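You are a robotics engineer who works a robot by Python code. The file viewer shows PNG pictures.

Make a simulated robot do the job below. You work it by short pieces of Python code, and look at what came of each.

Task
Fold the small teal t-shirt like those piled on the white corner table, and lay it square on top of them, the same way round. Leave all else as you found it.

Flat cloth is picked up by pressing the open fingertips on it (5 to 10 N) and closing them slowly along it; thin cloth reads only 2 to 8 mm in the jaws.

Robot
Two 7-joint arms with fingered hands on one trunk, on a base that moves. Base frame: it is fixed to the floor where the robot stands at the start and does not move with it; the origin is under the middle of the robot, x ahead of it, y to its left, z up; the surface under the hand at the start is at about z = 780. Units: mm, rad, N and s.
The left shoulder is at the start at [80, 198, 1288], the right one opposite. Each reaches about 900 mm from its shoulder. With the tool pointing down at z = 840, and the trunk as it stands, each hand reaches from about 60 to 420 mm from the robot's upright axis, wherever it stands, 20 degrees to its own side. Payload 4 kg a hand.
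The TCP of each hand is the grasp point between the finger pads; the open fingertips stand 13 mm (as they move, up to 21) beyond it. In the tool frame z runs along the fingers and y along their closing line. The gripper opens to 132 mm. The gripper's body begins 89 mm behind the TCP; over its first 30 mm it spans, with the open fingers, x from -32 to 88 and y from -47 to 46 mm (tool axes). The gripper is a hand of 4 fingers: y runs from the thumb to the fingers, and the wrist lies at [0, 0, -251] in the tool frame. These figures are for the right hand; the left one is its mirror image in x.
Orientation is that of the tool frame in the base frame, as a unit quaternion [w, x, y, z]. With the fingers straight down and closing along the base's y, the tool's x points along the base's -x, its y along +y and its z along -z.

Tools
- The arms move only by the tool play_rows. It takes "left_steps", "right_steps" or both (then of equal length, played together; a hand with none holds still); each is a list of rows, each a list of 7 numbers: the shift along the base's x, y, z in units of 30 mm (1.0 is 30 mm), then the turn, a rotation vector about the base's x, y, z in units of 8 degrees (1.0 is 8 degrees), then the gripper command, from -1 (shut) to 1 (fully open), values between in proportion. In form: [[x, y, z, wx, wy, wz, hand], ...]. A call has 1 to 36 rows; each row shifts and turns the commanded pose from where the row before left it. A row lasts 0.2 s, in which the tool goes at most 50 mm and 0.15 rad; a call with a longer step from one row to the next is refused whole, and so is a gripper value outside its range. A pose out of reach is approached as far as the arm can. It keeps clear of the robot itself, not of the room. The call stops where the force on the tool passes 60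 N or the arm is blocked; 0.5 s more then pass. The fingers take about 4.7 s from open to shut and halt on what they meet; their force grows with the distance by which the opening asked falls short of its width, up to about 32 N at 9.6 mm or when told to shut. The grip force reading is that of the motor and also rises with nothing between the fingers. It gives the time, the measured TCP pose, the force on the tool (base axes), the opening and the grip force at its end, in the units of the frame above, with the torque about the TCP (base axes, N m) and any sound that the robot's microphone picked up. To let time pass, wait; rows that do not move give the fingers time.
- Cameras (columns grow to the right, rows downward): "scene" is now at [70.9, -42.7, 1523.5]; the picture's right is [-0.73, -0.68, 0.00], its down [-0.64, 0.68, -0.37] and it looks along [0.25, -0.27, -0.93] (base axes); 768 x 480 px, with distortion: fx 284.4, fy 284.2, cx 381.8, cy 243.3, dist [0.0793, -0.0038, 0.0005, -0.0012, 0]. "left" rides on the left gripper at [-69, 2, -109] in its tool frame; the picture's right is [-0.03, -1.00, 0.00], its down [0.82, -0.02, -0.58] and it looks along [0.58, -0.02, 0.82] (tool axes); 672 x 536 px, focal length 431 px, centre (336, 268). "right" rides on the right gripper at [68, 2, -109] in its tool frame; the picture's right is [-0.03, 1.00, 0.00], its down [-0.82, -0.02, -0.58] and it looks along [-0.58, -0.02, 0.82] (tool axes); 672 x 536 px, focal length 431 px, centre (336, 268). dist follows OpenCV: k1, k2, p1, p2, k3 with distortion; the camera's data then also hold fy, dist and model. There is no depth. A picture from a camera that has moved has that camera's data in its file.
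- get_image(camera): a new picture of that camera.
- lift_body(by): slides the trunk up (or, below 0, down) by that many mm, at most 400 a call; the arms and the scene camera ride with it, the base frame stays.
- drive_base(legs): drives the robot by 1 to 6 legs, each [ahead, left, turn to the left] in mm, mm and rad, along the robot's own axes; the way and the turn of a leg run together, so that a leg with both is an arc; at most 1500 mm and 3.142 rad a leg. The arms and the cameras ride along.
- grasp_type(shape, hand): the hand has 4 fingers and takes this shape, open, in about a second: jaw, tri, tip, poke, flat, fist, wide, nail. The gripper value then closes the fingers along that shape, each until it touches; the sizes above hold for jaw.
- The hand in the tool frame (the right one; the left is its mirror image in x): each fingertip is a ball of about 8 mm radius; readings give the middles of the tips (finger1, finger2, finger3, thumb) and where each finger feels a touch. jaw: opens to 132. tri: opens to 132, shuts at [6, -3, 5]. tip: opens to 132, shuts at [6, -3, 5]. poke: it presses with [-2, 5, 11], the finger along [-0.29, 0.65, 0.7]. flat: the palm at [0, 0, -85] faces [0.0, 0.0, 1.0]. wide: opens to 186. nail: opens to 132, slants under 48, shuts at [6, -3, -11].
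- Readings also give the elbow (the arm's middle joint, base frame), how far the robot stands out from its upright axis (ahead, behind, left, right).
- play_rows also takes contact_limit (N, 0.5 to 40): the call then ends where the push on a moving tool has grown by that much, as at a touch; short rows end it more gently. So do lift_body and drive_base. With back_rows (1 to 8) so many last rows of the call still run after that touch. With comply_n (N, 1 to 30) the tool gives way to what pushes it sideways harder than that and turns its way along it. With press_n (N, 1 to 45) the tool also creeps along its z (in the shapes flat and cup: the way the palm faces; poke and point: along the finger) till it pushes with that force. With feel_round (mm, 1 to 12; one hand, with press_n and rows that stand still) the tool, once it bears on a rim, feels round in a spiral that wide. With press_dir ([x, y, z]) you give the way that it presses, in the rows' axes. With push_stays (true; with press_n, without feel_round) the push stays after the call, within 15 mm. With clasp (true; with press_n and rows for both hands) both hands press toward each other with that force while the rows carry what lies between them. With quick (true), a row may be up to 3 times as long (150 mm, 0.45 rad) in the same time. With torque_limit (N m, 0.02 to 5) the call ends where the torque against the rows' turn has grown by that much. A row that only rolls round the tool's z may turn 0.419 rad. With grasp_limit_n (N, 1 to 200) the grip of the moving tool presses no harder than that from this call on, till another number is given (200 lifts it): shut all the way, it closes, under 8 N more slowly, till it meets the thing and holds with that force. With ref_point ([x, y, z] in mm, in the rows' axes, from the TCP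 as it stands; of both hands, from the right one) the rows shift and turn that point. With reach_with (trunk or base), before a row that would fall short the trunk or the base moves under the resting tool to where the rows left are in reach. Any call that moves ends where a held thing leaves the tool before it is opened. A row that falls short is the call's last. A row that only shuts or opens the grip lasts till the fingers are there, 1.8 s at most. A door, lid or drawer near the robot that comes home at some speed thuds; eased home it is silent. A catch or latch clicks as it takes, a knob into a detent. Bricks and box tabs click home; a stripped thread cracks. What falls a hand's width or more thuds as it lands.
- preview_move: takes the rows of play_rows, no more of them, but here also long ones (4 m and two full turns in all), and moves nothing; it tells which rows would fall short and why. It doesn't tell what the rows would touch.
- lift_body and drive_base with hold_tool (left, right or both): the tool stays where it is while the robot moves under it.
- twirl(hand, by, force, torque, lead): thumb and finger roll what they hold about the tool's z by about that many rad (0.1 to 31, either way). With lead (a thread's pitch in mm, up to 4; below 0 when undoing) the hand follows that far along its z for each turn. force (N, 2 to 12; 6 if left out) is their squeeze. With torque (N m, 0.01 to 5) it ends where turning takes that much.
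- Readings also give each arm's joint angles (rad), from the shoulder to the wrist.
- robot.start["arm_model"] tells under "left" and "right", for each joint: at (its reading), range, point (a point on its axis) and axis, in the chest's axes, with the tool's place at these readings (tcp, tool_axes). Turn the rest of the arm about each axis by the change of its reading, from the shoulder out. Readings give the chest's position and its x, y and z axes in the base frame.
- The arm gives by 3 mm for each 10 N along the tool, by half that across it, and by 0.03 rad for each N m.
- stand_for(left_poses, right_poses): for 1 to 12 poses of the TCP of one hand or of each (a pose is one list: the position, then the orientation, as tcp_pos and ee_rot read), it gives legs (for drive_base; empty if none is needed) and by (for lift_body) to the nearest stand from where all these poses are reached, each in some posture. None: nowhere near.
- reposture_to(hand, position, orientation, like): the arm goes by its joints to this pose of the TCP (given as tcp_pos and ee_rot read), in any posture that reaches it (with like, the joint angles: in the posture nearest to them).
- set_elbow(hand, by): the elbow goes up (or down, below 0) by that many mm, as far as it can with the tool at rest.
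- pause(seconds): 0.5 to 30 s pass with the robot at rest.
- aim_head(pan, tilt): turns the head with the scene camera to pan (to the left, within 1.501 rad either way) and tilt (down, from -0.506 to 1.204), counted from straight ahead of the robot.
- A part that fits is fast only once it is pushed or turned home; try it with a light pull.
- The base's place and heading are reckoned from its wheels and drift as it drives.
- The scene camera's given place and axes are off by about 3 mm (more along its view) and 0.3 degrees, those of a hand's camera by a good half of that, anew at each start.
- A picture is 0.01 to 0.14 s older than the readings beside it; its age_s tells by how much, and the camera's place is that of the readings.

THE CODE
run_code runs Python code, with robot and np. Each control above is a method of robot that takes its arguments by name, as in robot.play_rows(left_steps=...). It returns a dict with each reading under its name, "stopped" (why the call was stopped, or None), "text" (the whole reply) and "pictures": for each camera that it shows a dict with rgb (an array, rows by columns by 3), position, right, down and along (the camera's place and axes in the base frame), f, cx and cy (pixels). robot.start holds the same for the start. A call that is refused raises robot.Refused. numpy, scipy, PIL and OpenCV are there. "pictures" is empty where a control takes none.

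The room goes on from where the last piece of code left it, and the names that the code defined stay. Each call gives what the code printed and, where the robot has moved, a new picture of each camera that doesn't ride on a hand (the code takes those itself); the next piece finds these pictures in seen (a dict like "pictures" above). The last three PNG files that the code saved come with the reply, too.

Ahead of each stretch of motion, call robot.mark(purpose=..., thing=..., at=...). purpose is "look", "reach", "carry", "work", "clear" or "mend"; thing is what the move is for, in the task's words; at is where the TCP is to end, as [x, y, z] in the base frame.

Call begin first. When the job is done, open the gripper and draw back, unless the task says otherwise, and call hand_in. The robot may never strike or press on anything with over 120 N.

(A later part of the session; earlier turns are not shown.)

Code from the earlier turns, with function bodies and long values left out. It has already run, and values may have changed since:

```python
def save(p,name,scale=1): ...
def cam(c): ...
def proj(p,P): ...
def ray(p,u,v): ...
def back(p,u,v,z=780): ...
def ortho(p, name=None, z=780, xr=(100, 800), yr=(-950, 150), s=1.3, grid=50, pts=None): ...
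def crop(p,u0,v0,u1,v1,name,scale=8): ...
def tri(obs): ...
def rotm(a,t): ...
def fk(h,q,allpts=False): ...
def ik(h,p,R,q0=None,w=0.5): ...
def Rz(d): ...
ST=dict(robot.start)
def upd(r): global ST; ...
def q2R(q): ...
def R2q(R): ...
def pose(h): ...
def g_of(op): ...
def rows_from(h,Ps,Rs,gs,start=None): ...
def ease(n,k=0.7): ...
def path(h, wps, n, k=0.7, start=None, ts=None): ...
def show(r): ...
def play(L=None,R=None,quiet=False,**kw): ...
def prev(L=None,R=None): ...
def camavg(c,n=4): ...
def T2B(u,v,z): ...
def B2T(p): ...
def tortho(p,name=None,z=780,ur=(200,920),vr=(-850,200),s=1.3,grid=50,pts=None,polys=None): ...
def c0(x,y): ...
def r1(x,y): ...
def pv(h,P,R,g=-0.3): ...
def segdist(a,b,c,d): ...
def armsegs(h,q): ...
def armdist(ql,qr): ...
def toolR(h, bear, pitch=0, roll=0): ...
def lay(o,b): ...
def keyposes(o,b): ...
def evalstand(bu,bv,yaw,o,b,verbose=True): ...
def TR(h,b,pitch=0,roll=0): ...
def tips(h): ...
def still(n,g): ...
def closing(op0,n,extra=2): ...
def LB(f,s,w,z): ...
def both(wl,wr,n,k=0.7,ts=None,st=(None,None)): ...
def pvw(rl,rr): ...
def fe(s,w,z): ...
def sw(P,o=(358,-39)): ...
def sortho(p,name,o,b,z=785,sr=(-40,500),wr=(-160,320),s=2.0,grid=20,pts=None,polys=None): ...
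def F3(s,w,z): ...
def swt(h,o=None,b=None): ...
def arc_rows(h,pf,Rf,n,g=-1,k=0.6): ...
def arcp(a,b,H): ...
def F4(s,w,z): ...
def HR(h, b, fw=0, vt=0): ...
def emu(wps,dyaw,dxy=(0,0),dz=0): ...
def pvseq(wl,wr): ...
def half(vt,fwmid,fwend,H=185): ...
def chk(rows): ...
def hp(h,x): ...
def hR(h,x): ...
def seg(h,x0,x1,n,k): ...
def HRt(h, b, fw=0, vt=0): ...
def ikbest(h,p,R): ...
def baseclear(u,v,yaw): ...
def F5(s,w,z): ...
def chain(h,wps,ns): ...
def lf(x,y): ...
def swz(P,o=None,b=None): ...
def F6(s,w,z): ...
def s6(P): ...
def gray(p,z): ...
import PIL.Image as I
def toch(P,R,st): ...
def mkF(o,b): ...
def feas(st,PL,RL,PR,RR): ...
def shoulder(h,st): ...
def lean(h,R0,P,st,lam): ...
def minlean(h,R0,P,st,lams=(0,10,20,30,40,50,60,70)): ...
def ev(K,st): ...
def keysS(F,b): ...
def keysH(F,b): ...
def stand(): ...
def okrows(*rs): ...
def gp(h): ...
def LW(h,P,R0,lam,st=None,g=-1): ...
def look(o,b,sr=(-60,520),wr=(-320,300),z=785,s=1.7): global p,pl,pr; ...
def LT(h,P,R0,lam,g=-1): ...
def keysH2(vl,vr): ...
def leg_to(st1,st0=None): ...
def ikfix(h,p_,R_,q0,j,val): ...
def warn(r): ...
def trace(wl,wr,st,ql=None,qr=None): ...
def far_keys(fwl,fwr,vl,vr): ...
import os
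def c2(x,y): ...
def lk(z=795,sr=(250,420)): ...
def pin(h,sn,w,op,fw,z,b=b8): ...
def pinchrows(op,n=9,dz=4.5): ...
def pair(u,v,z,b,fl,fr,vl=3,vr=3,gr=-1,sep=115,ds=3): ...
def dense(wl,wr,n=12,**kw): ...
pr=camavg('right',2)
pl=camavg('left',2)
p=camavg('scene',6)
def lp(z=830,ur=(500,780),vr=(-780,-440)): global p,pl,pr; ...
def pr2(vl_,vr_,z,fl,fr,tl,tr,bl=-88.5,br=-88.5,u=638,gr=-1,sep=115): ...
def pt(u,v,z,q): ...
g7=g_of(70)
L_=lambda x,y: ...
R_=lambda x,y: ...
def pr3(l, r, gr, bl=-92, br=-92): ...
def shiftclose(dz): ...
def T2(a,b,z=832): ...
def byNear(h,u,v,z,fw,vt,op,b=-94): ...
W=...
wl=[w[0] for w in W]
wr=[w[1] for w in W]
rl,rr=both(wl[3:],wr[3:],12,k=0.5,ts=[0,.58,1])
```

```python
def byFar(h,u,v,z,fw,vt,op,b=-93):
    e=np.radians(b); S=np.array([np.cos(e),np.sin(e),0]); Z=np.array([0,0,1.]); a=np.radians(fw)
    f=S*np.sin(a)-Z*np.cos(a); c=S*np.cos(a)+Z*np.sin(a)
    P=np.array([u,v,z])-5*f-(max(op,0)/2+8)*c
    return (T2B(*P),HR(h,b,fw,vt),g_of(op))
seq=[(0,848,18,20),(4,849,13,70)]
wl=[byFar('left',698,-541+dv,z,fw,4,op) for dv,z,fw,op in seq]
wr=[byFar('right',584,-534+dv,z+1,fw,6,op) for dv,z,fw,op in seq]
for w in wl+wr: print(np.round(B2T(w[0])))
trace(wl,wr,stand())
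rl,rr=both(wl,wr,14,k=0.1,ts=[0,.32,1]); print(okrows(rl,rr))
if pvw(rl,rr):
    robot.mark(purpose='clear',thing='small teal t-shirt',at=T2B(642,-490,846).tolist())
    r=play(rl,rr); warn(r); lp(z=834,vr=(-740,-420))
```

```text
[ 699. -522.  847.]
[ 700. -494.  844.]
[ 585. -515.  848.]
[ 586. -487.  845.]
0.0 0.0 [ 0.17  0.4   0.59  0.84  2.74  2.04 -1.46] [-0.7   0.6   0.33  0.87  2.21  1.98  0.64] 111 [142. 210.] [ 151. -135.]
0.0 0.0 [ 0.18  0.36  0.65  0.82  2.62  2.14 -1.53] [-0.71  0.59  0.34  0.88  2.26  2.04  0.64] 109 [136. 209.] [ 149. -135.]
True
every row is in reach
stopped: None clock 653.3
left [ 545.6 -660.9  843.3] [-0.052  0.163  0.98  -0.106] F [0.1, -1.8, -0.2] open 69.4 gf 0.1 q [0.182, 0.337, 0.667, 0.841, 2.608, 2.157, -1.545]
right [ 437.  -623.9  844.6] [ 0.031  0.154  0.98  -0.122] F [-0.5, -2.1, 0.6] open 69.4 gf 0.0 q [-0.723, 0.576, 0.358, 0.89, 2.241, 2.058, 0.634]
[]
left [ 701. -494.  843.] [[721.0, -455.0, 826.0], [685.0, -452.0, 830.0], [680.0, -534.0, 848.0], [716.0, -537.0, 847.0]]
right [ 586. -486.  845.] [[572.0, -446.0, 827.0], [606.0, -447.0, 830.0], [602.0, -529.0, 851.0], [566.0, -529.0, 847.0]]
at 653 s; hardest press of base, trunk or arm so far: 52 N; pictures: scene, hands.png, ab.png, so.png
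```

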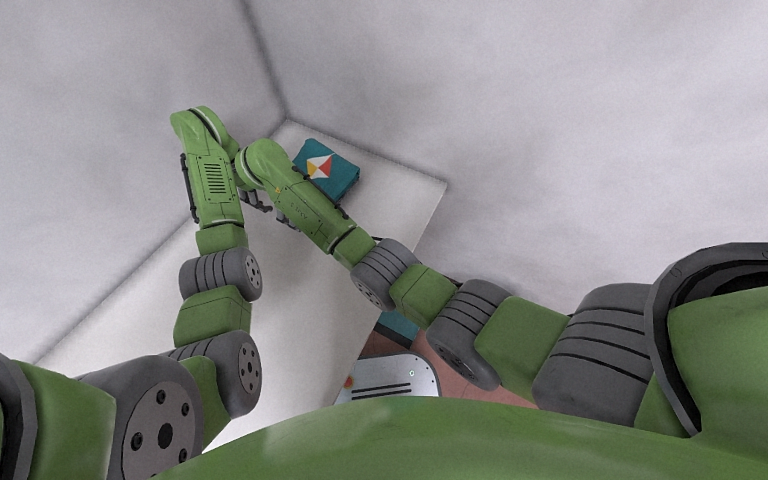

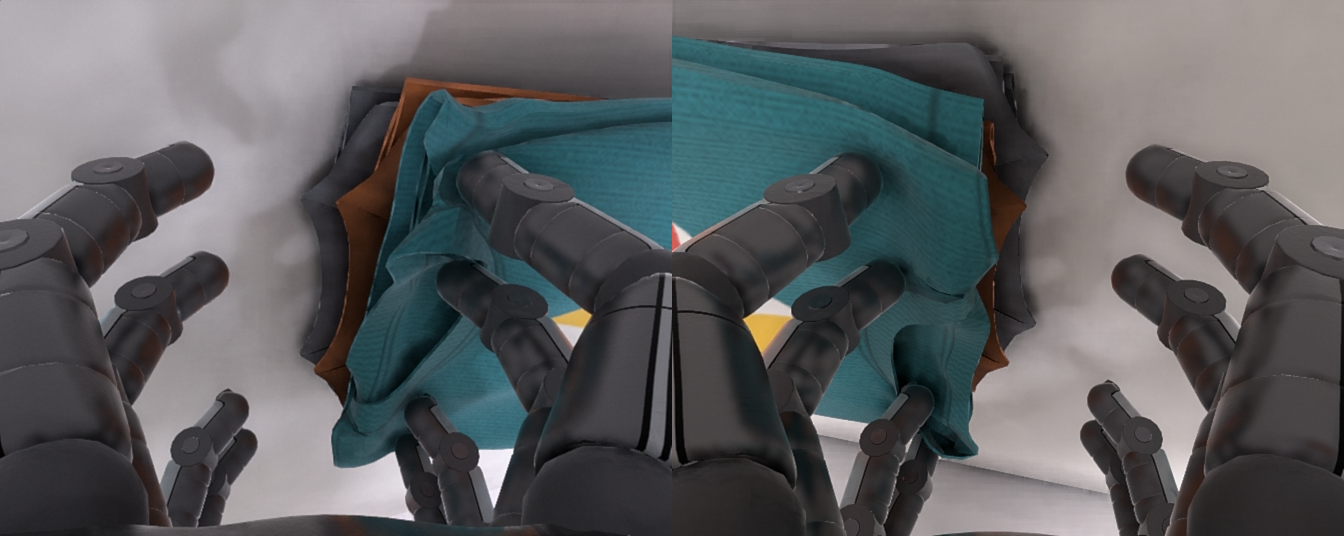

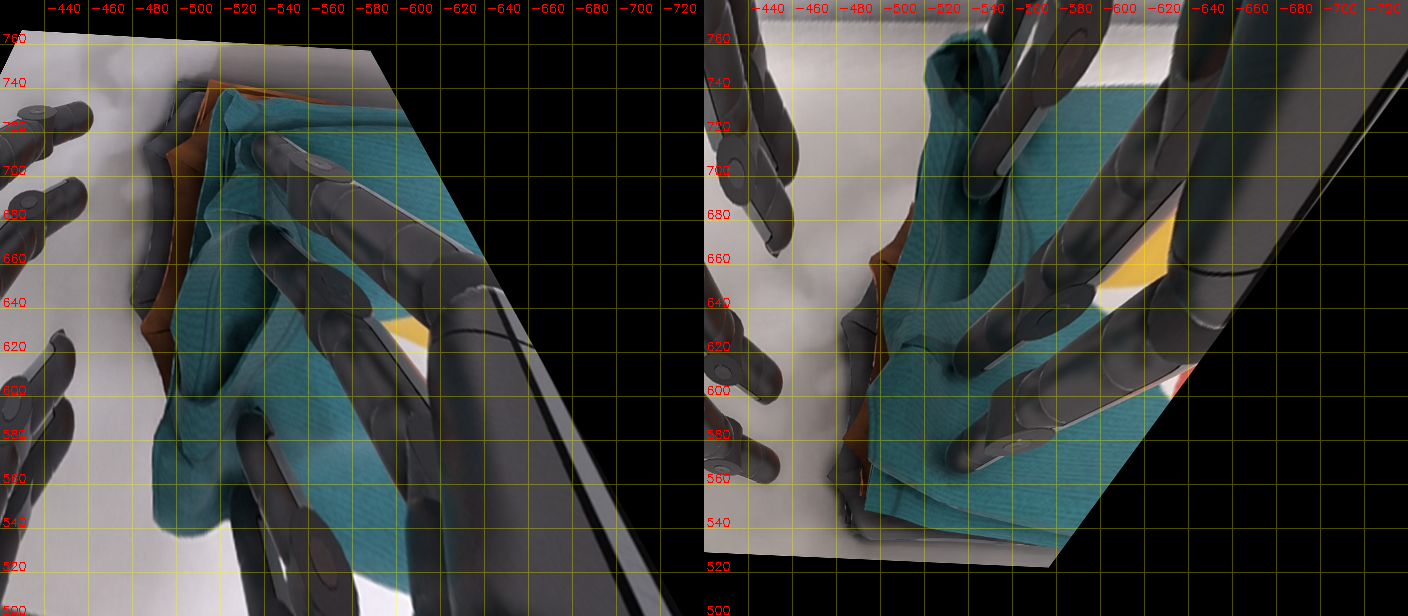

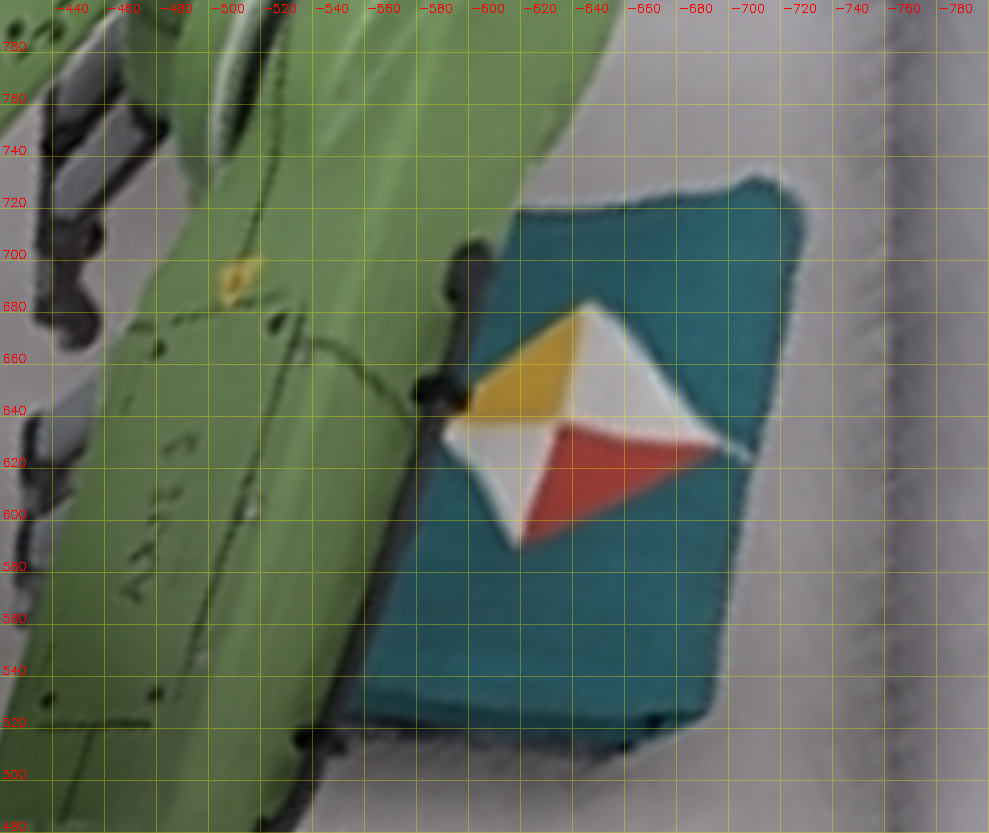

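```python
PL=B2T(pose('left')[0]); PR=B2T(pose('right')[0])
def up(h,P,dv,dz,fw,vt,du=0): return (T2B(P[0]+du,P[1]+dv,P[2]+dz),HR(h,-93,fw,vt),g7)
wl=[up('left',PL,20,0,13,4,1),up('left',PL,40,0,13,4,2),up('left',PL,48,25,13,4,2),up('left',PL,40,65,13,4,2)]
wr=[up('right',PR,12,3,13,6),up('right',PR,30,14,13,7),up('right',PR,40,35,13,7),up('right',PR,35,65,13,7)]
trace(wl,wr,stand())
rl,rr=both(wl,wr,14,k=0.4,ts=[0,.26,.52,.74,1]); print(okrows(rl,rr))
if pvw(rl,rr):
    robot.mark(purpose='work',thing='small teal t-shirt',at=T2B(702,-454,843).tolist())
    r=play(rl,rr); warn(r); lp(z=838,vr=(-740,-420))
```

```text
0.0 0.0 [ 0.21  0.29  0.7   0.87  2.59  2.18 -1.58] [-0.74  0.58  0.36  0.89  2.24  2.07  0.64] 112 [125. 209.] [ 146. -135.]
0.0 0.0 [ 0.24  0.22  0.75  0.9   2.57  2.22 -1.63] [-0.77  0.53  0.4   0.94  2.21  2.12  0.63] 115 [114. 208.] [ 140. -137.]
0.0 0.0 [ 0.25  0.19  0.83  0.91  2.51  2.32 -1.7 ] [-0.78  0.52  0.46  0.94  2.16  2.2   0.59] 113 [110. 207.] [ 137. -137.]
0.0 0.0 [ 0.24  0.23  0.92  0.85  2.44  2.44 -1.75] [-0.78  0.53  0.53  0.92  2.1   2.29  0.51] 112 [115. 208.] [ 139. -137.]
True
every row is in reach
stopped: None clock 656.5
left [ 557.3 -623.2  908.7] [-0.054  0.163  0.98  -0.103] F [0.3, 0.0, -0.3] open 69.4 gf 0.0 q [0.239, 0.215, 0.929, 0.862, 2.414, 2.466, -1.768]
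right [ 445.8 -590.6  910.2] [ 0.043  0.151  0.981 -0.117] F [-0.1, -0.2, -0.7] open 69.7 gf 0.1 q [-0.775, 0.515, 0.539, 0.942, 2.086, 2.314, 0.49]
[]
left [ 702. -454.  909.] [[723.0, -416.0, 892.0], [686.0, -412.0, 896.0], [681.0, -496.0, 914.0], [717.0, -498.0, 912.0]]
right [ 586. -452.  910.] [[572.0, -411.0, 893.0], [607.0, -412.0, 898.0], [602.0, -495.0, 916.0], [566.0, -495.0, 911.0]]
at 657 s; hardest press of base, trunk or arm so far: 52 N; pictures: scene, hands.png, ab.png, so.png
```

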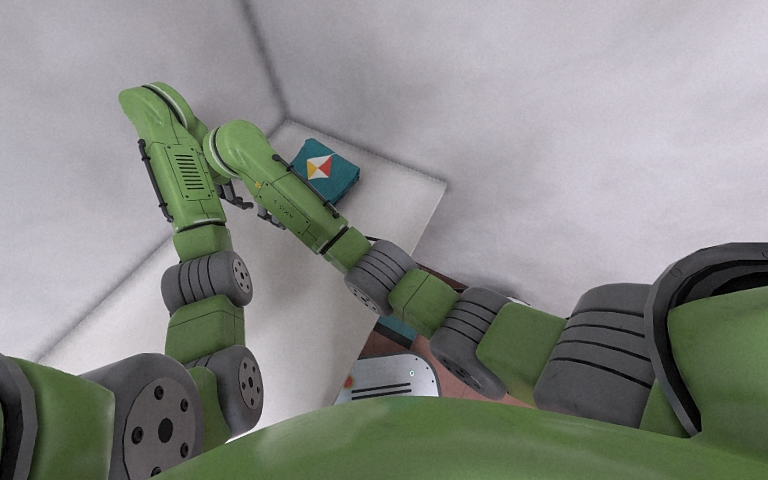

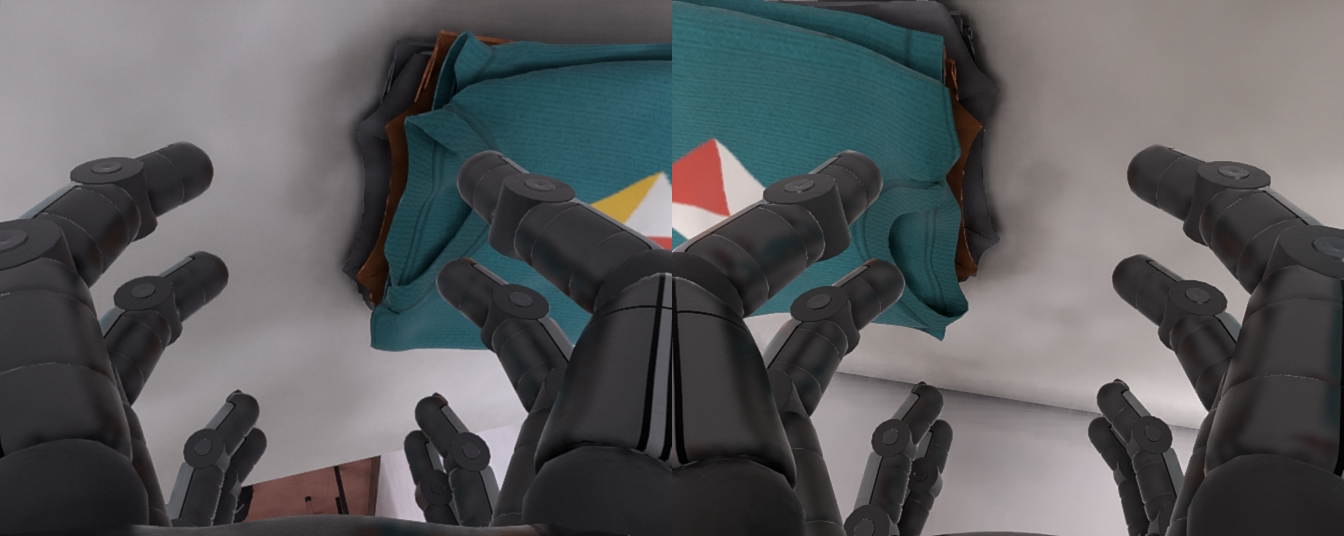

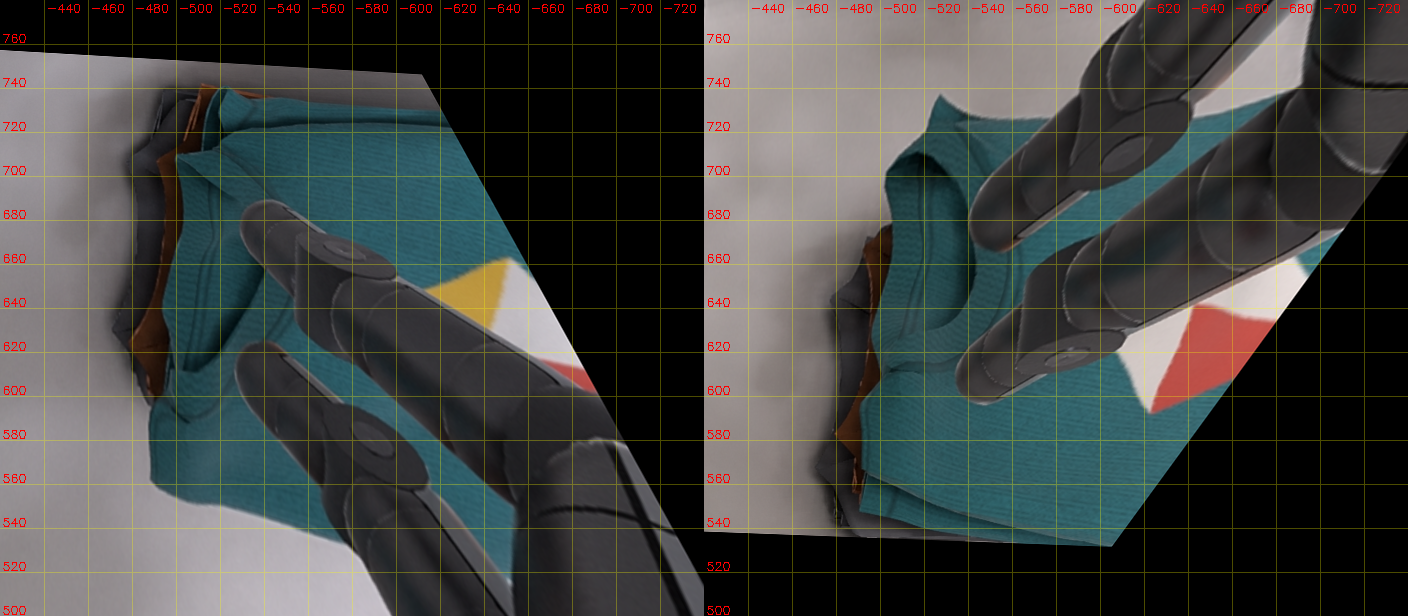

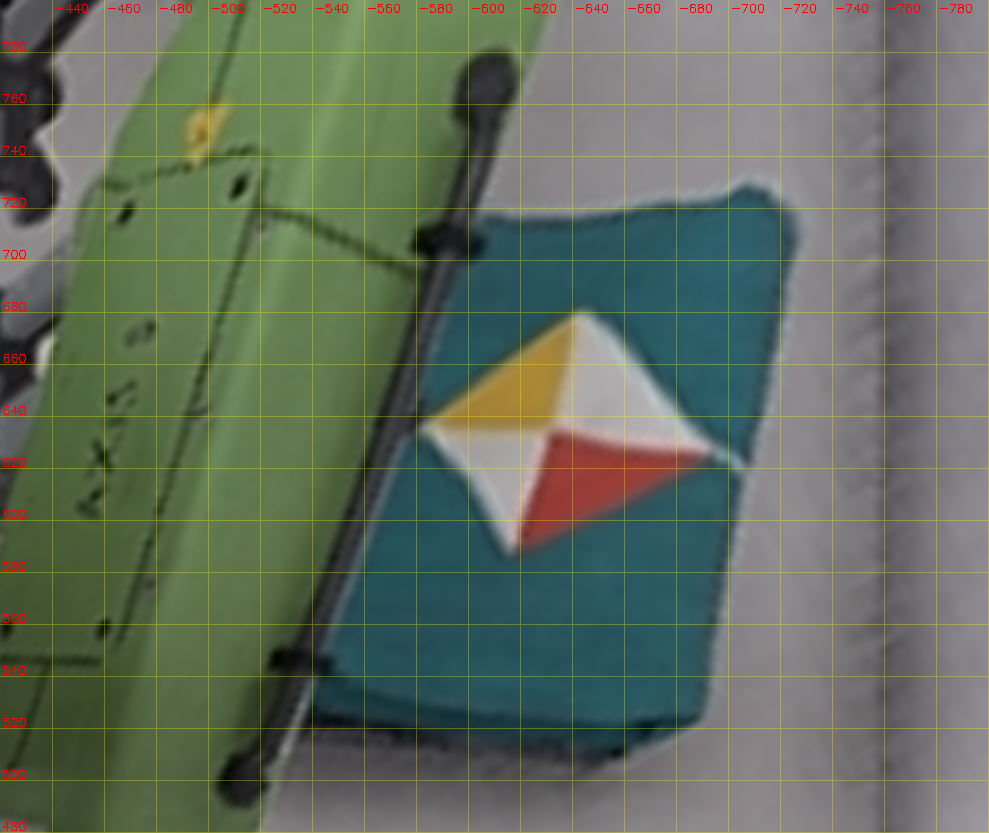

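```python
g2=g_of(30)
W=[pr3((698,-560,920,20,1),(583,-552,920,19,8),g_of(50),-93,-93),pr3((688,-668,900,27,-2),(573,-655,900,24,9),g2,-94,-94)]
W3=[pr3((688,-672,848,27,-2),(573,-659,848,24,9),g_of(12),-94,-94)]
wl=[w[0] for w in W]; wr=[w[1] for w in W]
trace(wl+[W3[0][0]],wr+[W3[0][1]],stand())
rl,rr=both(wl,wr,14,k=0.7,ts=[0,.48,1]); print(okrows(rl,rr))
a,b=both(wl+[W3[0][0]],wr+[W3[0][1]],20,k=0.7,ts=[0,.38,.78,1]); pvw(a,b)
```

```text
0.0 0.0 [ 0.12  0.48  0.67  0.8   2.67  2.11 -1.42] [-0.64  0.61  0.46  0.89  2.13  2.13  0.46] 118 [155. 208.] [ 155. -139.]
7.8 0.0 [-0.01  1.   -0.21  1.07  2.83  1.76 -1.17] [-0.5   0.73  0.31  0.8   2.25  1.83  0.52] 117 [219. 198.] [ 176. -143.]
26.0 0.0 [-0.03  0.96 -0.21  1.01  2.83  1.62 -1.1 ] [-0.49  0.76  0.2   0.74  2.33  1.66  0.64] 103 [215. 194.] [ 180. -142.]
True
left hand would fall short: row 15, 16, 17, 18, 19, 20 (row 15: joint 5 at its end (1 is at the shoulder); short by 4.0 mm and 0.0 rad; the last pose is in reach with the trunk moved by -250.0 mm; with reach_with the robot looks for a place from which the rows are in reach)
at 657 s; hardest press of base, trunk or arm so far: 52 N; pictures: scene
```

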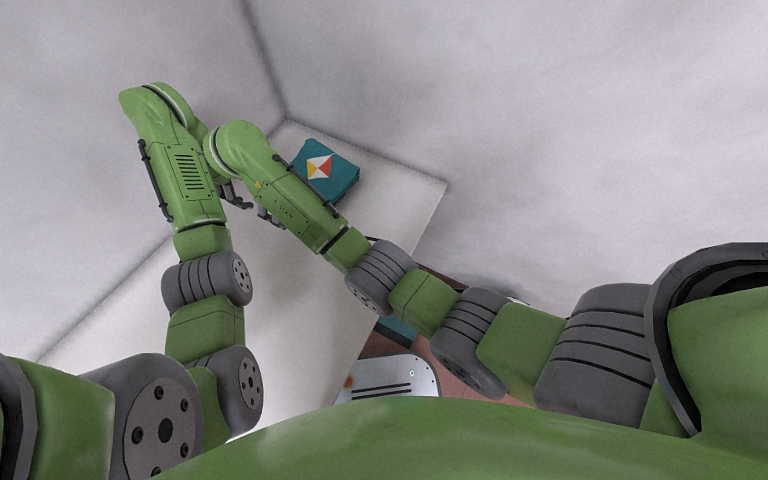

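```python
ql0=np.array(ST['left_joint angles']); qr0=np.array(ST['right_joint angles']); st=stand()
for fw,vt,b in ((15,-8,-90),(18,-8,-85),(20,-12,-85),(15,-12,-80),(12,-15,-80),(18,-15,-75)):
    P=T2B(684,-680,846); R=HR('left',b,fw,vt)
    q,e=ik('left',*toch(P,R,st),np.array([0.02,0.8,0.3,0.6,2.7,1.8,-1.1])); print(fw,vt,b,round(e,1),np.round(q,2))
for P,R in ((T2B(430,-440,960),HR('right',-90,13,10)),(T2B(400,-480,960),HR('right',-90,13,10))):
    q,e=ik('right',*toch(P,R,st),qr0); print(round(e,1),np.round(q,2),np.round(fk('right',q,True)[2][2]))
```

```text
15 -8 -90 1.9 [-0.1   1.3  -0.21  0.33  2.77  1.32 -0.84]
18 -8 -85 0.0 [-0.11  1.05  0.03  0.45  2.73  1.41 -0.78]
20 -12 -85 0.0 [-0.13  0.9   0.14  0.56  2.66  1.43 -0.74]
15 -12 -80 0.4 [-0.15  1.29 -0.21  0.33  2.63  1.31 -0.57]
12 -15 -80 7.7 [-0.17  1.29 -0.21  0.33  2.54  1.35 -0.54]
18 -15 -75 0.0 [-0.18  1.04  0.02  0.47  2.51  1.41 -0.47]
0.0 [-0.71 -0.3   1.31  1.23  1.84  2.67  0.07] [  40. -229. -160.]
0.0 [-0.58 -0.37  1.33  1.29  1.88  2.66 -0.04] [  28. -229. -156.]
at 657 s; hardest press of base, trunk or arm so far: 52 N; pictures: none, as the robot has not moved
```

```python
wl=[(T2B(698,-540,922),HR('left',-91,17,0),g_of(55)),(T2B(690,-630,918),HR('left',-88,20,-8),g_of(40)),(T2B(686,-672,900),HR('left',-87,20,-11),g_of(28))]
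wr=[(T2B(535,-460,935),HR('right',-92,13,8),g7),(T2B(480,-468,955),HR('right',-91,13,9),g7),(T2B(445,-472,965),HR('right',-90,13,10),g7)]
trace(*dense(wl,wr,9,ts=[0,.36,.75,1]),stand())
rl,rr=both(wl,wr,16,k=0.7,ts=[0,.36,.75,1]); print(okrows(rl,rr))
if pvw(rl,rr):
    robot.mark(purpose='reach',thing='small teal t-shirt',at=T2B(686,-674,848).tolist())
    r=play(rl,rr); warn(r); lp(z=845,vr=(-760,-440))
```

```text
0.0 0.0 [ 0.2   0.3   0.85  0.86  2.47  2.38 -1.66] [-0.76  0.45  0.6   0.98  2.05  2.37  0.43] 112 [126. 208.] [ 131. -146.]
0.0 0.0 [ 0.16  0.36  0.79  0.86  2.51  2.31 -1.57] [-0.75  0.37  0.68  1.02  2.01  2.43  0.36] 111 [136. 208.] [ 123. -155.]
0.0 0.0 [ 0.12  0.41  0.73  0.85  2.55  2.22 -1.47] [-0.74  0.3   0.76  1.05  1.97  2.48  0.29] 112 [145. 207.] [ 115. -163.]
0.0 0.0 [ 0.08  0.47  0.67  0.84  2.58  2.13 -1.36] [-0.72  0.22  0.84  1.08  1.93  2.53  0.23] 110 [154. 205.] [ 106. -172.]
0.0 0.0 [ 0.03  0.53  0.6   0.82  2.59  2.03 -1.26] [-0.71  0.15  0.92  1.11  1.9   2.58  0.17] 108 [163. 201.] [  97. -180.]
0.0 0.0 [-0.01  0.59  0.54  0.8   2.6   1.93 -1.15] [-0.69  0.08  0.99  1.13  1.87  2.62  0.12] 107 [172. 198.] [  88. -188.]
0.0 0.0 [-0.05  0.65  0.48  0.76  2.6   1.84 -1.06] [-0.68  0.    1.06  1.16  1.85  2.65  0.07] 107 [180. 194.] [  79. -196.]
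0.0 0.0 [-0.08  0.73  0.4   0.7   2.61  1.75 -0.98] [-0.66 -0.07  1.13  1.19  1.84  2.68  0.02] 111 [190. 190.] [  69. -204.]
0.0 0.0 [-0.11  0.82  0.31  0.64  2.62  1.65 -0.9 ] [-0.64 -0.15  1.19  1.22  1.83  2.7  -0.02] 117 [200. 186.] [  59. -211.]
True
every row is in reach
stopped: None clock 660.3
left [ 484.2 -829.2  899.3] [ 0.074  0.088  0.977 -0.181] F [-0.4, 0.3, 2.7] open 26.5 gf 0.1 q [-0.106, 0.801, 0.3, 0.696, 2.602, 1.681, -0.913]
right [ 304.9 -572.6  965.1] [ 0.07   0.121  0.982 -0.126] F [-1.0, -1.2, -2.1] open 69.7 gf 0.1 q [-0.653, -0.185, 1.237, 1.196, 1.85, 2.66, 0.019]
[]
left [ 686. -672.  899.] [[704.0, -651.0, 889.0], [668.0, -656.0, 885.0], [670.0, -695.0, 898.0], [706.0, -692.0, 905.0]]
right [ 445. -472.  965.] [[429.0, -432.0, 946.0], [464.0, -431.0, 953.0], [464.0, -513.0, 972.0], [428.0, -516.0, 966.0]]
at 660 s; hardest press of base, trunk or arm so far: 52 N; pictures: scene, hands.png, ab.png, so.png
```

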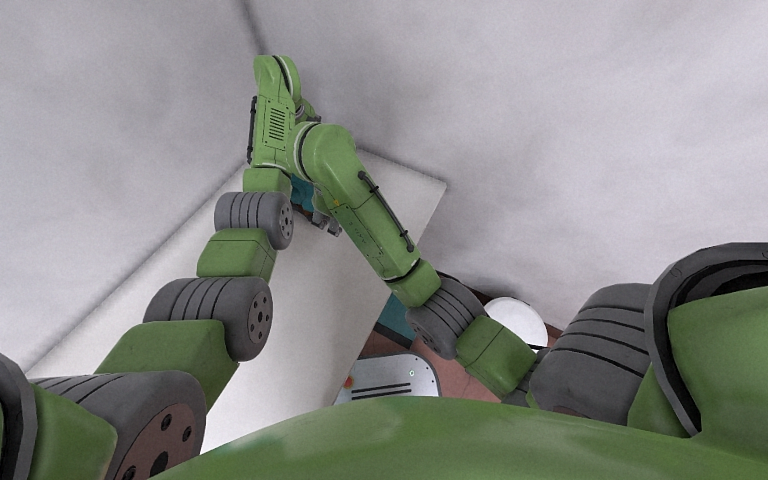

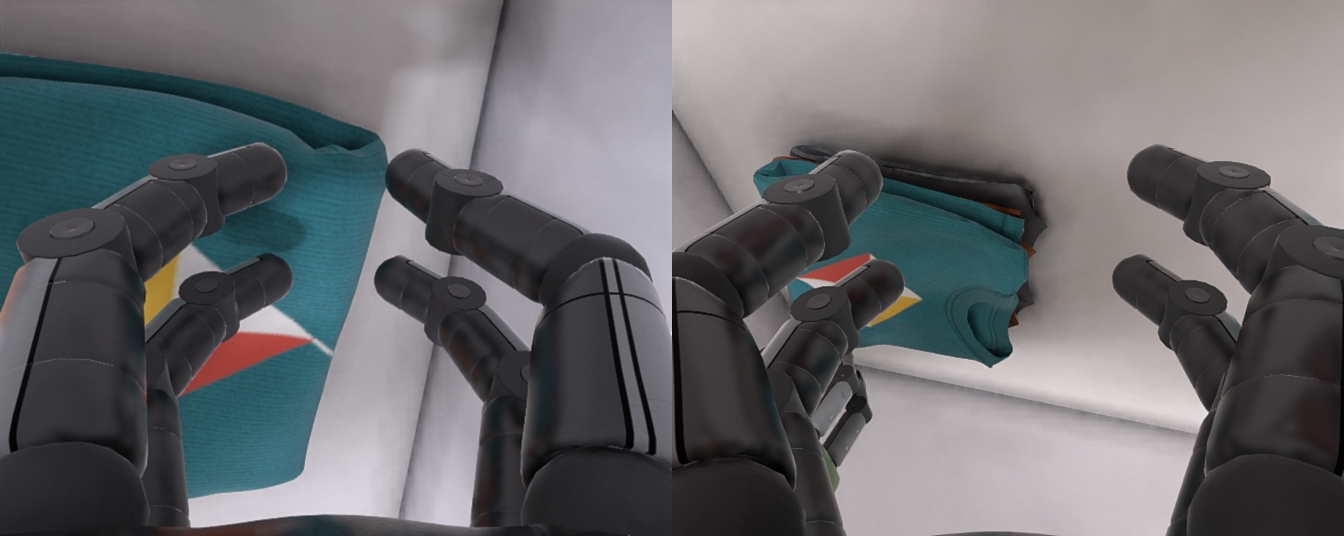

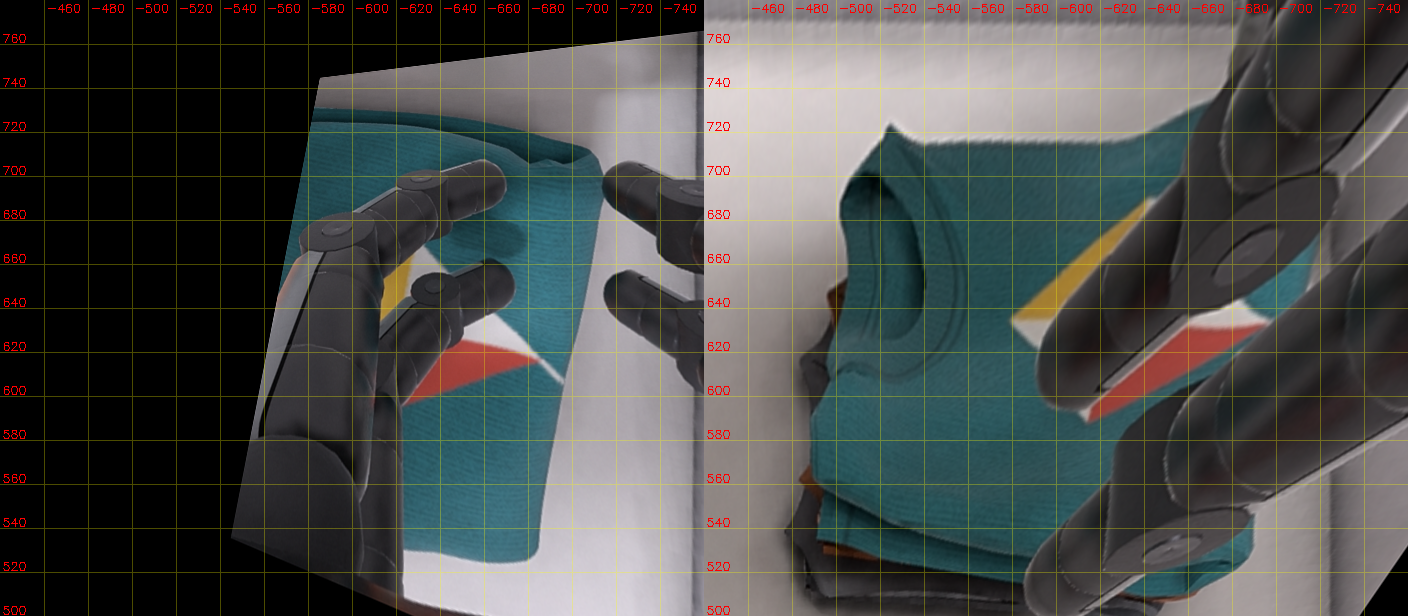

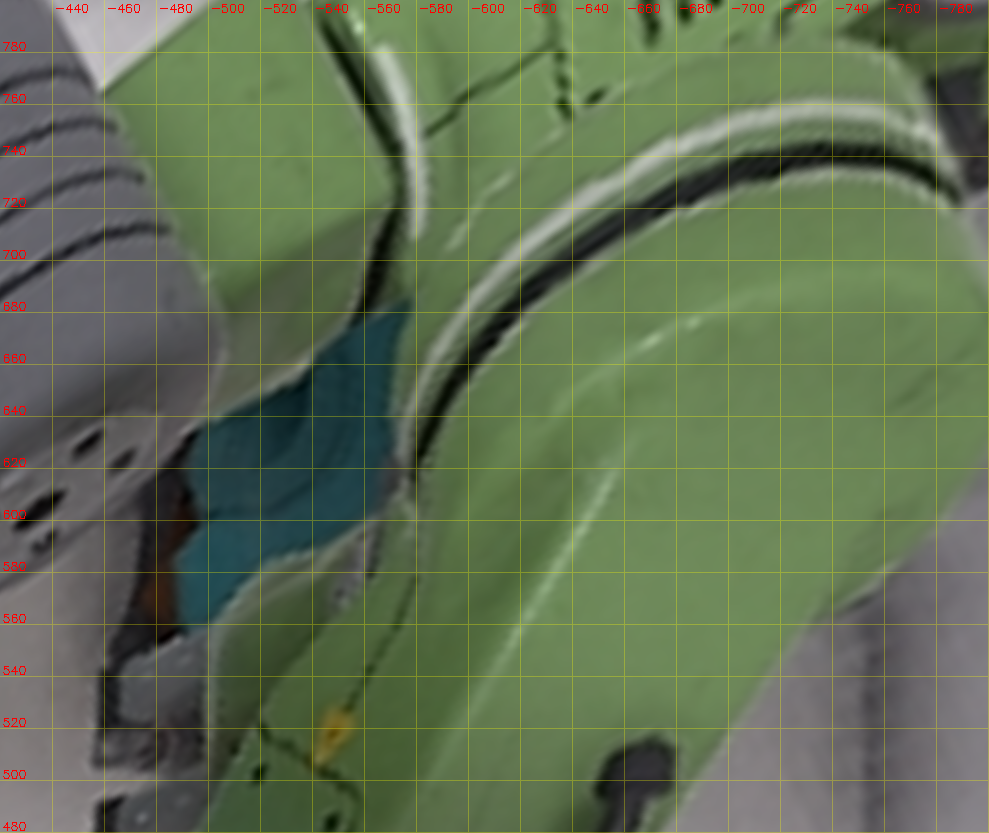

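```python
g1=g_of(12)
wl=[(T2B(685,-679,888),HR('left',-87,21,-11),g_of(16)),(T2B(685,-680,851),HR('left',-87,21,-11),g1)]
trace(wl,[pose('right')+(g7,)]*2,stand())
rl=path('left',wl,9,0.6,ts=[0,.3,1])+still(2,g1); print(okrows(rl))
if pvw(rl,still(len(rl),g7)):
    robot.mark(purpose='work',thing='small teal t-shirt',at=T2B(685,-680,851).tolist())
    r=play(rl,None); warn(r); lp(z=845,vr=(-760,-440))
```

```text
0.0 0.0 [-0.11  0.85  0.23  0.65  2.65  1.58 -0.87] [-0.64 -0.17  1.22  1.19  1.86  2.65  0.02] 115 [203. 185.] [  56. -213.]
0.0 0.0 [-0.11  0.88  0.15  0.6   2.7   1.45 -0.81] [-0.64 -0.17  1.22  1.19  1.86  2.65  0.02] 114 [207. 184.] [  56. -213.]
True
every row is in reach
stopped: None clock 663.0
left [ 481.2 -836.2  853. ] [ 0.076  0.087  0.975 -0.191] F [-0.7, 1.2, 5.2] open 13.9 gf 0.0 q [-0.112, 0.838, 0.185, 0.642, 2.679, 1.484, -0.822]
right [ 304.2 -572.7  965.4] [ 0.07   0.121  0.982 -0.126] F [-0.4, -1.0, -1.9] open 69.7 gf 0.1 q [-0.651, -0.185, 1.237, 1.196, 1.85, 2.66, 0.017]
[]
left [ 685. -680.  853.] [[703.0, -666.0, 847.0], [667.0, -671.0, 840.0], [670.0, -697.0, 850.0], [704.0, -693.0, 857.0]]
right [ 445. -472.  965.] [[429.0, -432.0, 946.0], [464.0, -431.0, 953.0], [463.0, -513.0, 973.0], [428.0, -516.0, 966.0]]
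at 663 s; hardest press of base, trunk or arm so far: 52 N; pictures: scene, hands.png, ab.png, so.png
```

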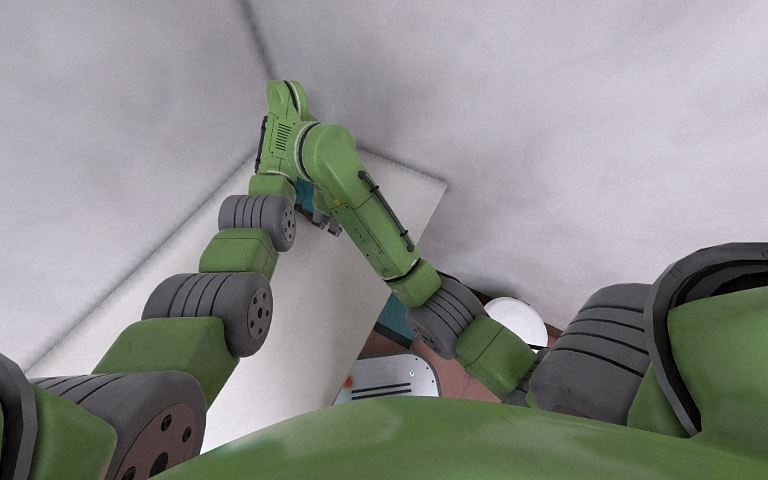

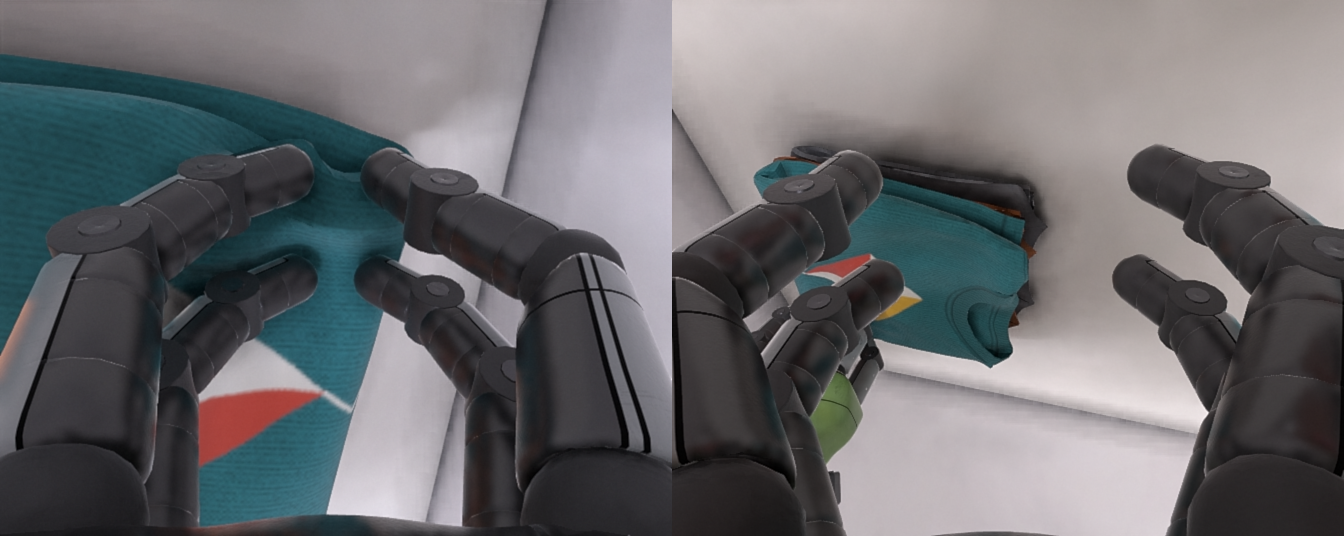

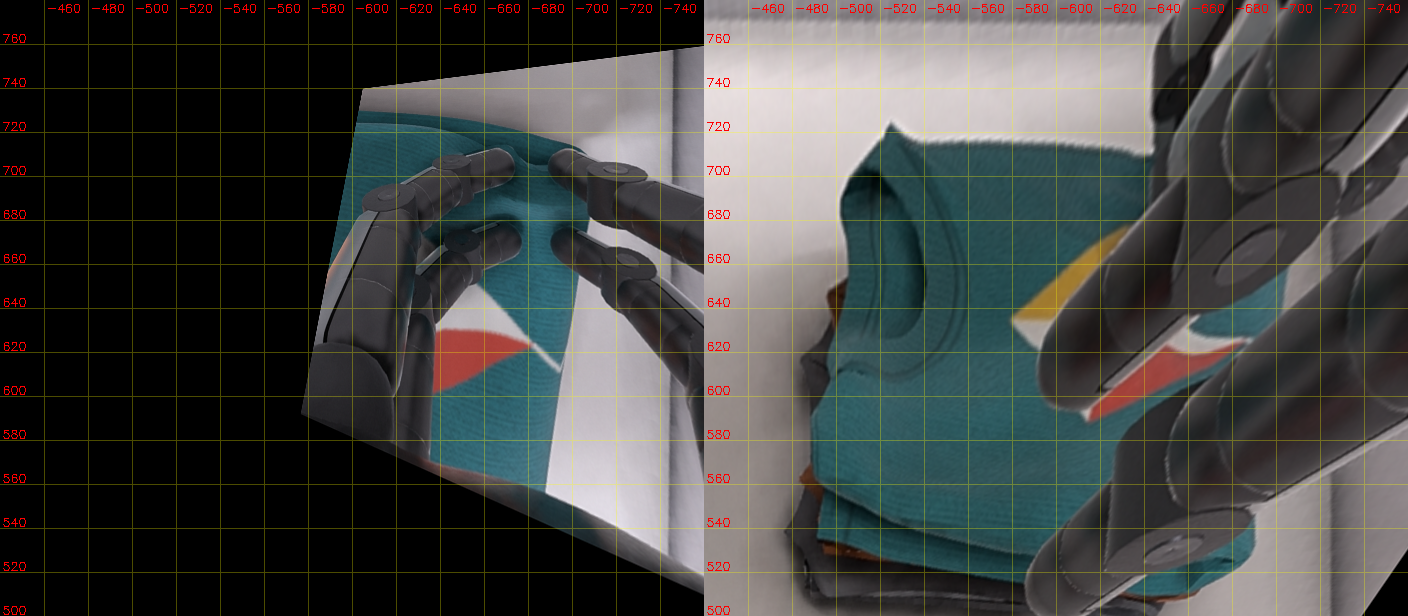

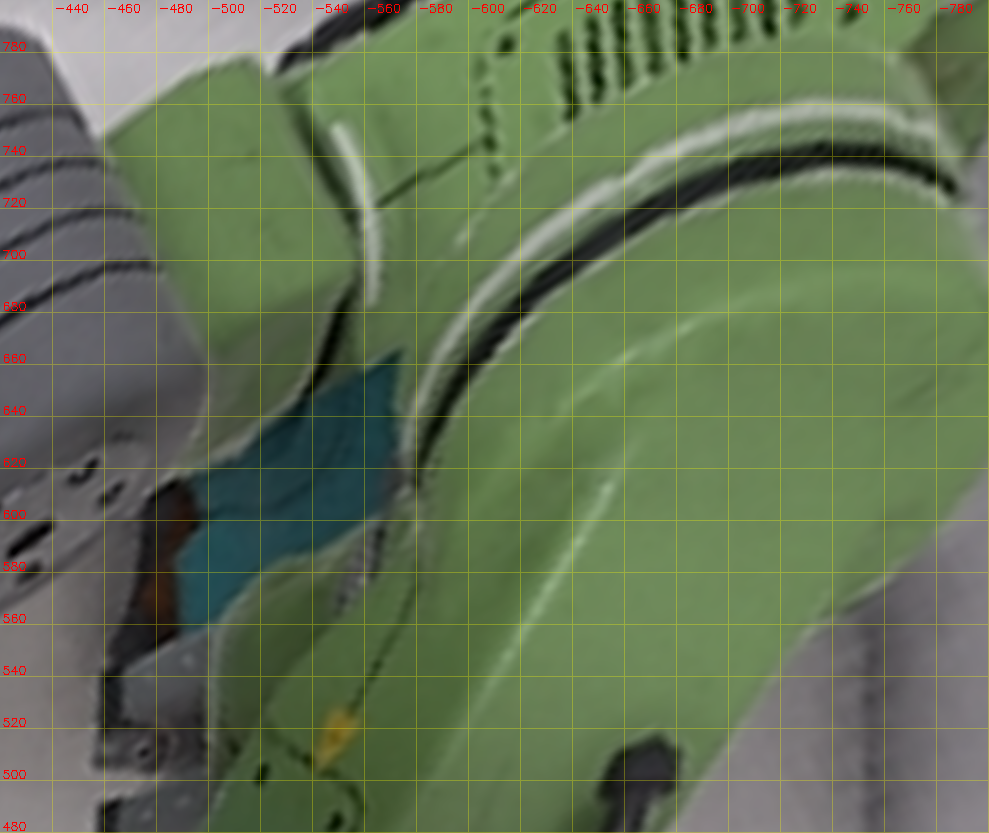

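```python
wl=[(T2B(685,-676,895),HR('left',-87,21,-11),g_of(16)),(T2B(695,-560,930),HR('left',-86,19,-3),g_of(60)),(T2B(700,-400,930),HR('left',-70,17,2),g_of(110)),(T2B(695,-235,915),HR('left',-52,16,3),1)]
wr=[(T2B(447,-468,965),HR('right',-90,13,10),g7),(T2B(475,-430,955),HR('right',-84,12,9),g_of(85)),(T2B(520,-360,935),HR('right',-70,11,7),g_of(115)),(T2B(555,-290,915),HR('right',-54,10,6),1)]
ts=[0,.17,.42,.7,1]
trace(*dense(wl,wr,12,ts=ts),stand())
rl,rr=both(wl,wr,25,k=0.6,ts=ts); print(okrows(rl,rr),chk(rl),chk(rr)); pvw(rl,rr)
```

```text
0.0 0.0 [-0.11  0.85  0.21  0.65  2.66  1.54 -0.85] [-0.65 -0.17  1.22  1.19  1.86  2.66  0.02] 114 [203. 185.] [  56. -213.]
0.0 0.0 [-0.11  0.83  0.26  0.67  2.63  1.62 -0.88] [-0.65 -0.17  1.22  1.19  1.86  2.66  0.03] 113 [201. 185.] [  56. -213.]
0.0 0.0 [-0.07  0.75  0.36  0.73  2.62  1.76 -0.98] [-0.67 -0.15  1.21  1.18  1.87  2.65  0.02] 118 [193. 190.] [  58. -212.]
0.0 0.0 [-0.01  0.59  0.51  0.85  2.58  1.96 -1.13] [-0.7  -0.13  1.19  1.16  1.88  2.65  0.03] 124 [172. 198.] [  62. -210.]
0.0 0.0 [ 0.06  0.44  0.65  0.94  2.54  2.13 -1.28] [-0.74 -0.09  1.16  1.15  1.9   2.63  0.05] 131 [150. 203.] [  67. -207.]
0.0 0.0 [ 0.12  0.3   0.76  1.03  2.48  2.25 -1.32] [-0.78 -0.06  1.12  1.13  1.92  2.61  0.04] 130 [127. 205.] [  72. -203.]
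0.0 0.0 [ 0.19  0.15  0.86  1.12  2.42  2.37 -1.37] [-0.83 -0.01  1.08  1.1   1.95  2.58  0.05] 128 [103. 203.] [  77. -198.]
0.0 0.0 [ 0.27  0.01  0.97  1.19  2.37  2.47 -1.43] [-0.87  0.04  1.03  1.08  1.99  2.55  0.05] 127 [ 80. 199.] [  83. -191.]
0.0 0.0 [ 0.35 -0.13  1.05  1.26  2.32  2.54 -1.47] [-0.91  0.08  0.99  1.06  2.02  2.52  0.05] 129 [ 58. 191.] [  87. -186.]
0.0 0.0 [ 0.43 -0.26  1.12  1.34  2.29  2.58 -1.5 ] [-0.94  0.12  0.95  1.04  2.06  2.48  0.04] 132 [ 39. 181.] [  90. -180.]
0.0 0.0 [ 0.53 -0.37  1.15  1.42  2.28  2.61 -1.53] [-0.98  0.16  0.91  1.02  2.1   2.44  0.03] 137 [ 25. 168.] [  93. -175.]
0.0 0.0 [ 0.64 -0.47  1.17  1.49  2.27  2.62 -1.55] [-1.01  0.19  0.87  1.    2.14  2.41  0.02] 144 [ 17. 153.] [  96. -169.]
True (np.float64(31.5), np.float64(0.051)) (np.float64(17.4), np.float64(0.046))
every row is in reach
at 663 s; hardest press of base, trunk or arm so far: 52 N; pictures: scene
```

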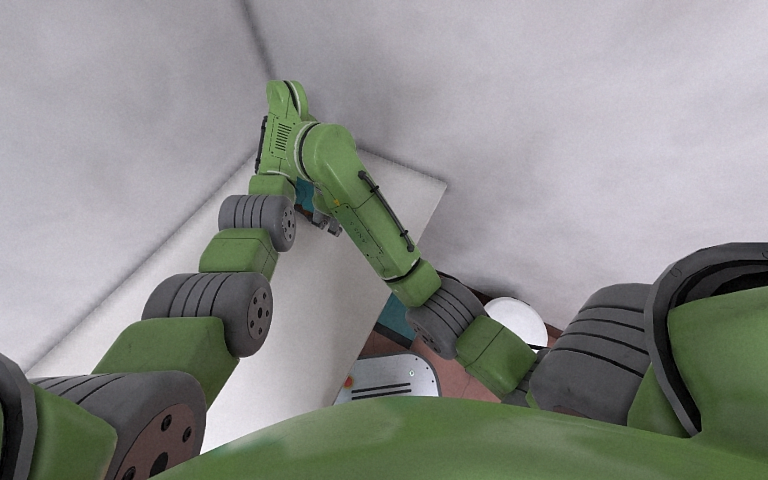

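```python
robot.mark(purpose='clear',thing='small teal t-shirt',at=T2B(625,-262,915).tolist())
r=play(rl,rr); warn(r); lp(z=838,vr=(-760,-420))
I.fromarray(p['rgb'][120:240,250:385].astype(np.uint8)).resize((1080,960),I.BICUBIC).save('sc.png'); os.remove('ab.png')
```

```text
stopped: None clock 668.5
left [ 609.2 -410.2  913.7] [ 0.003 -0.189  0.972 -0.143] F [-1.6, -0.6, -0.9] open 130.9 gf 0.1 q [0.644, -0.44, 1.122, 1.552, 2.211, 2.697, -1.621]
right [ 459.4 -425.3  914.3] [ 0.066 -0.182  0.978 -0.073] F [-1.3, -1.1, -0.5] open 131.2 gf 0.1 q [-1.011, 0.18, 0.923, 0.969, 2.138, 2.414, 0.017]
[]
left [ 696. -235.  914.] [[668.0, -170.0, 886.0], [638.0, -191.0, 888.0], [726.0, -304.0, 929.0], [755.0, -282.0, 928.0]]
right [ 555. -289.  914.] [[499.0, -241.0, 896.0], [527.0, -218.0, 899.0], [613.0, -337.0, 924.0], [584.0, -359.0, 920.0]]
at 668 s; hardest press of base, trunk or arm so far: 52 N; pictures: scene, hands.png, so.png, sc.png
```

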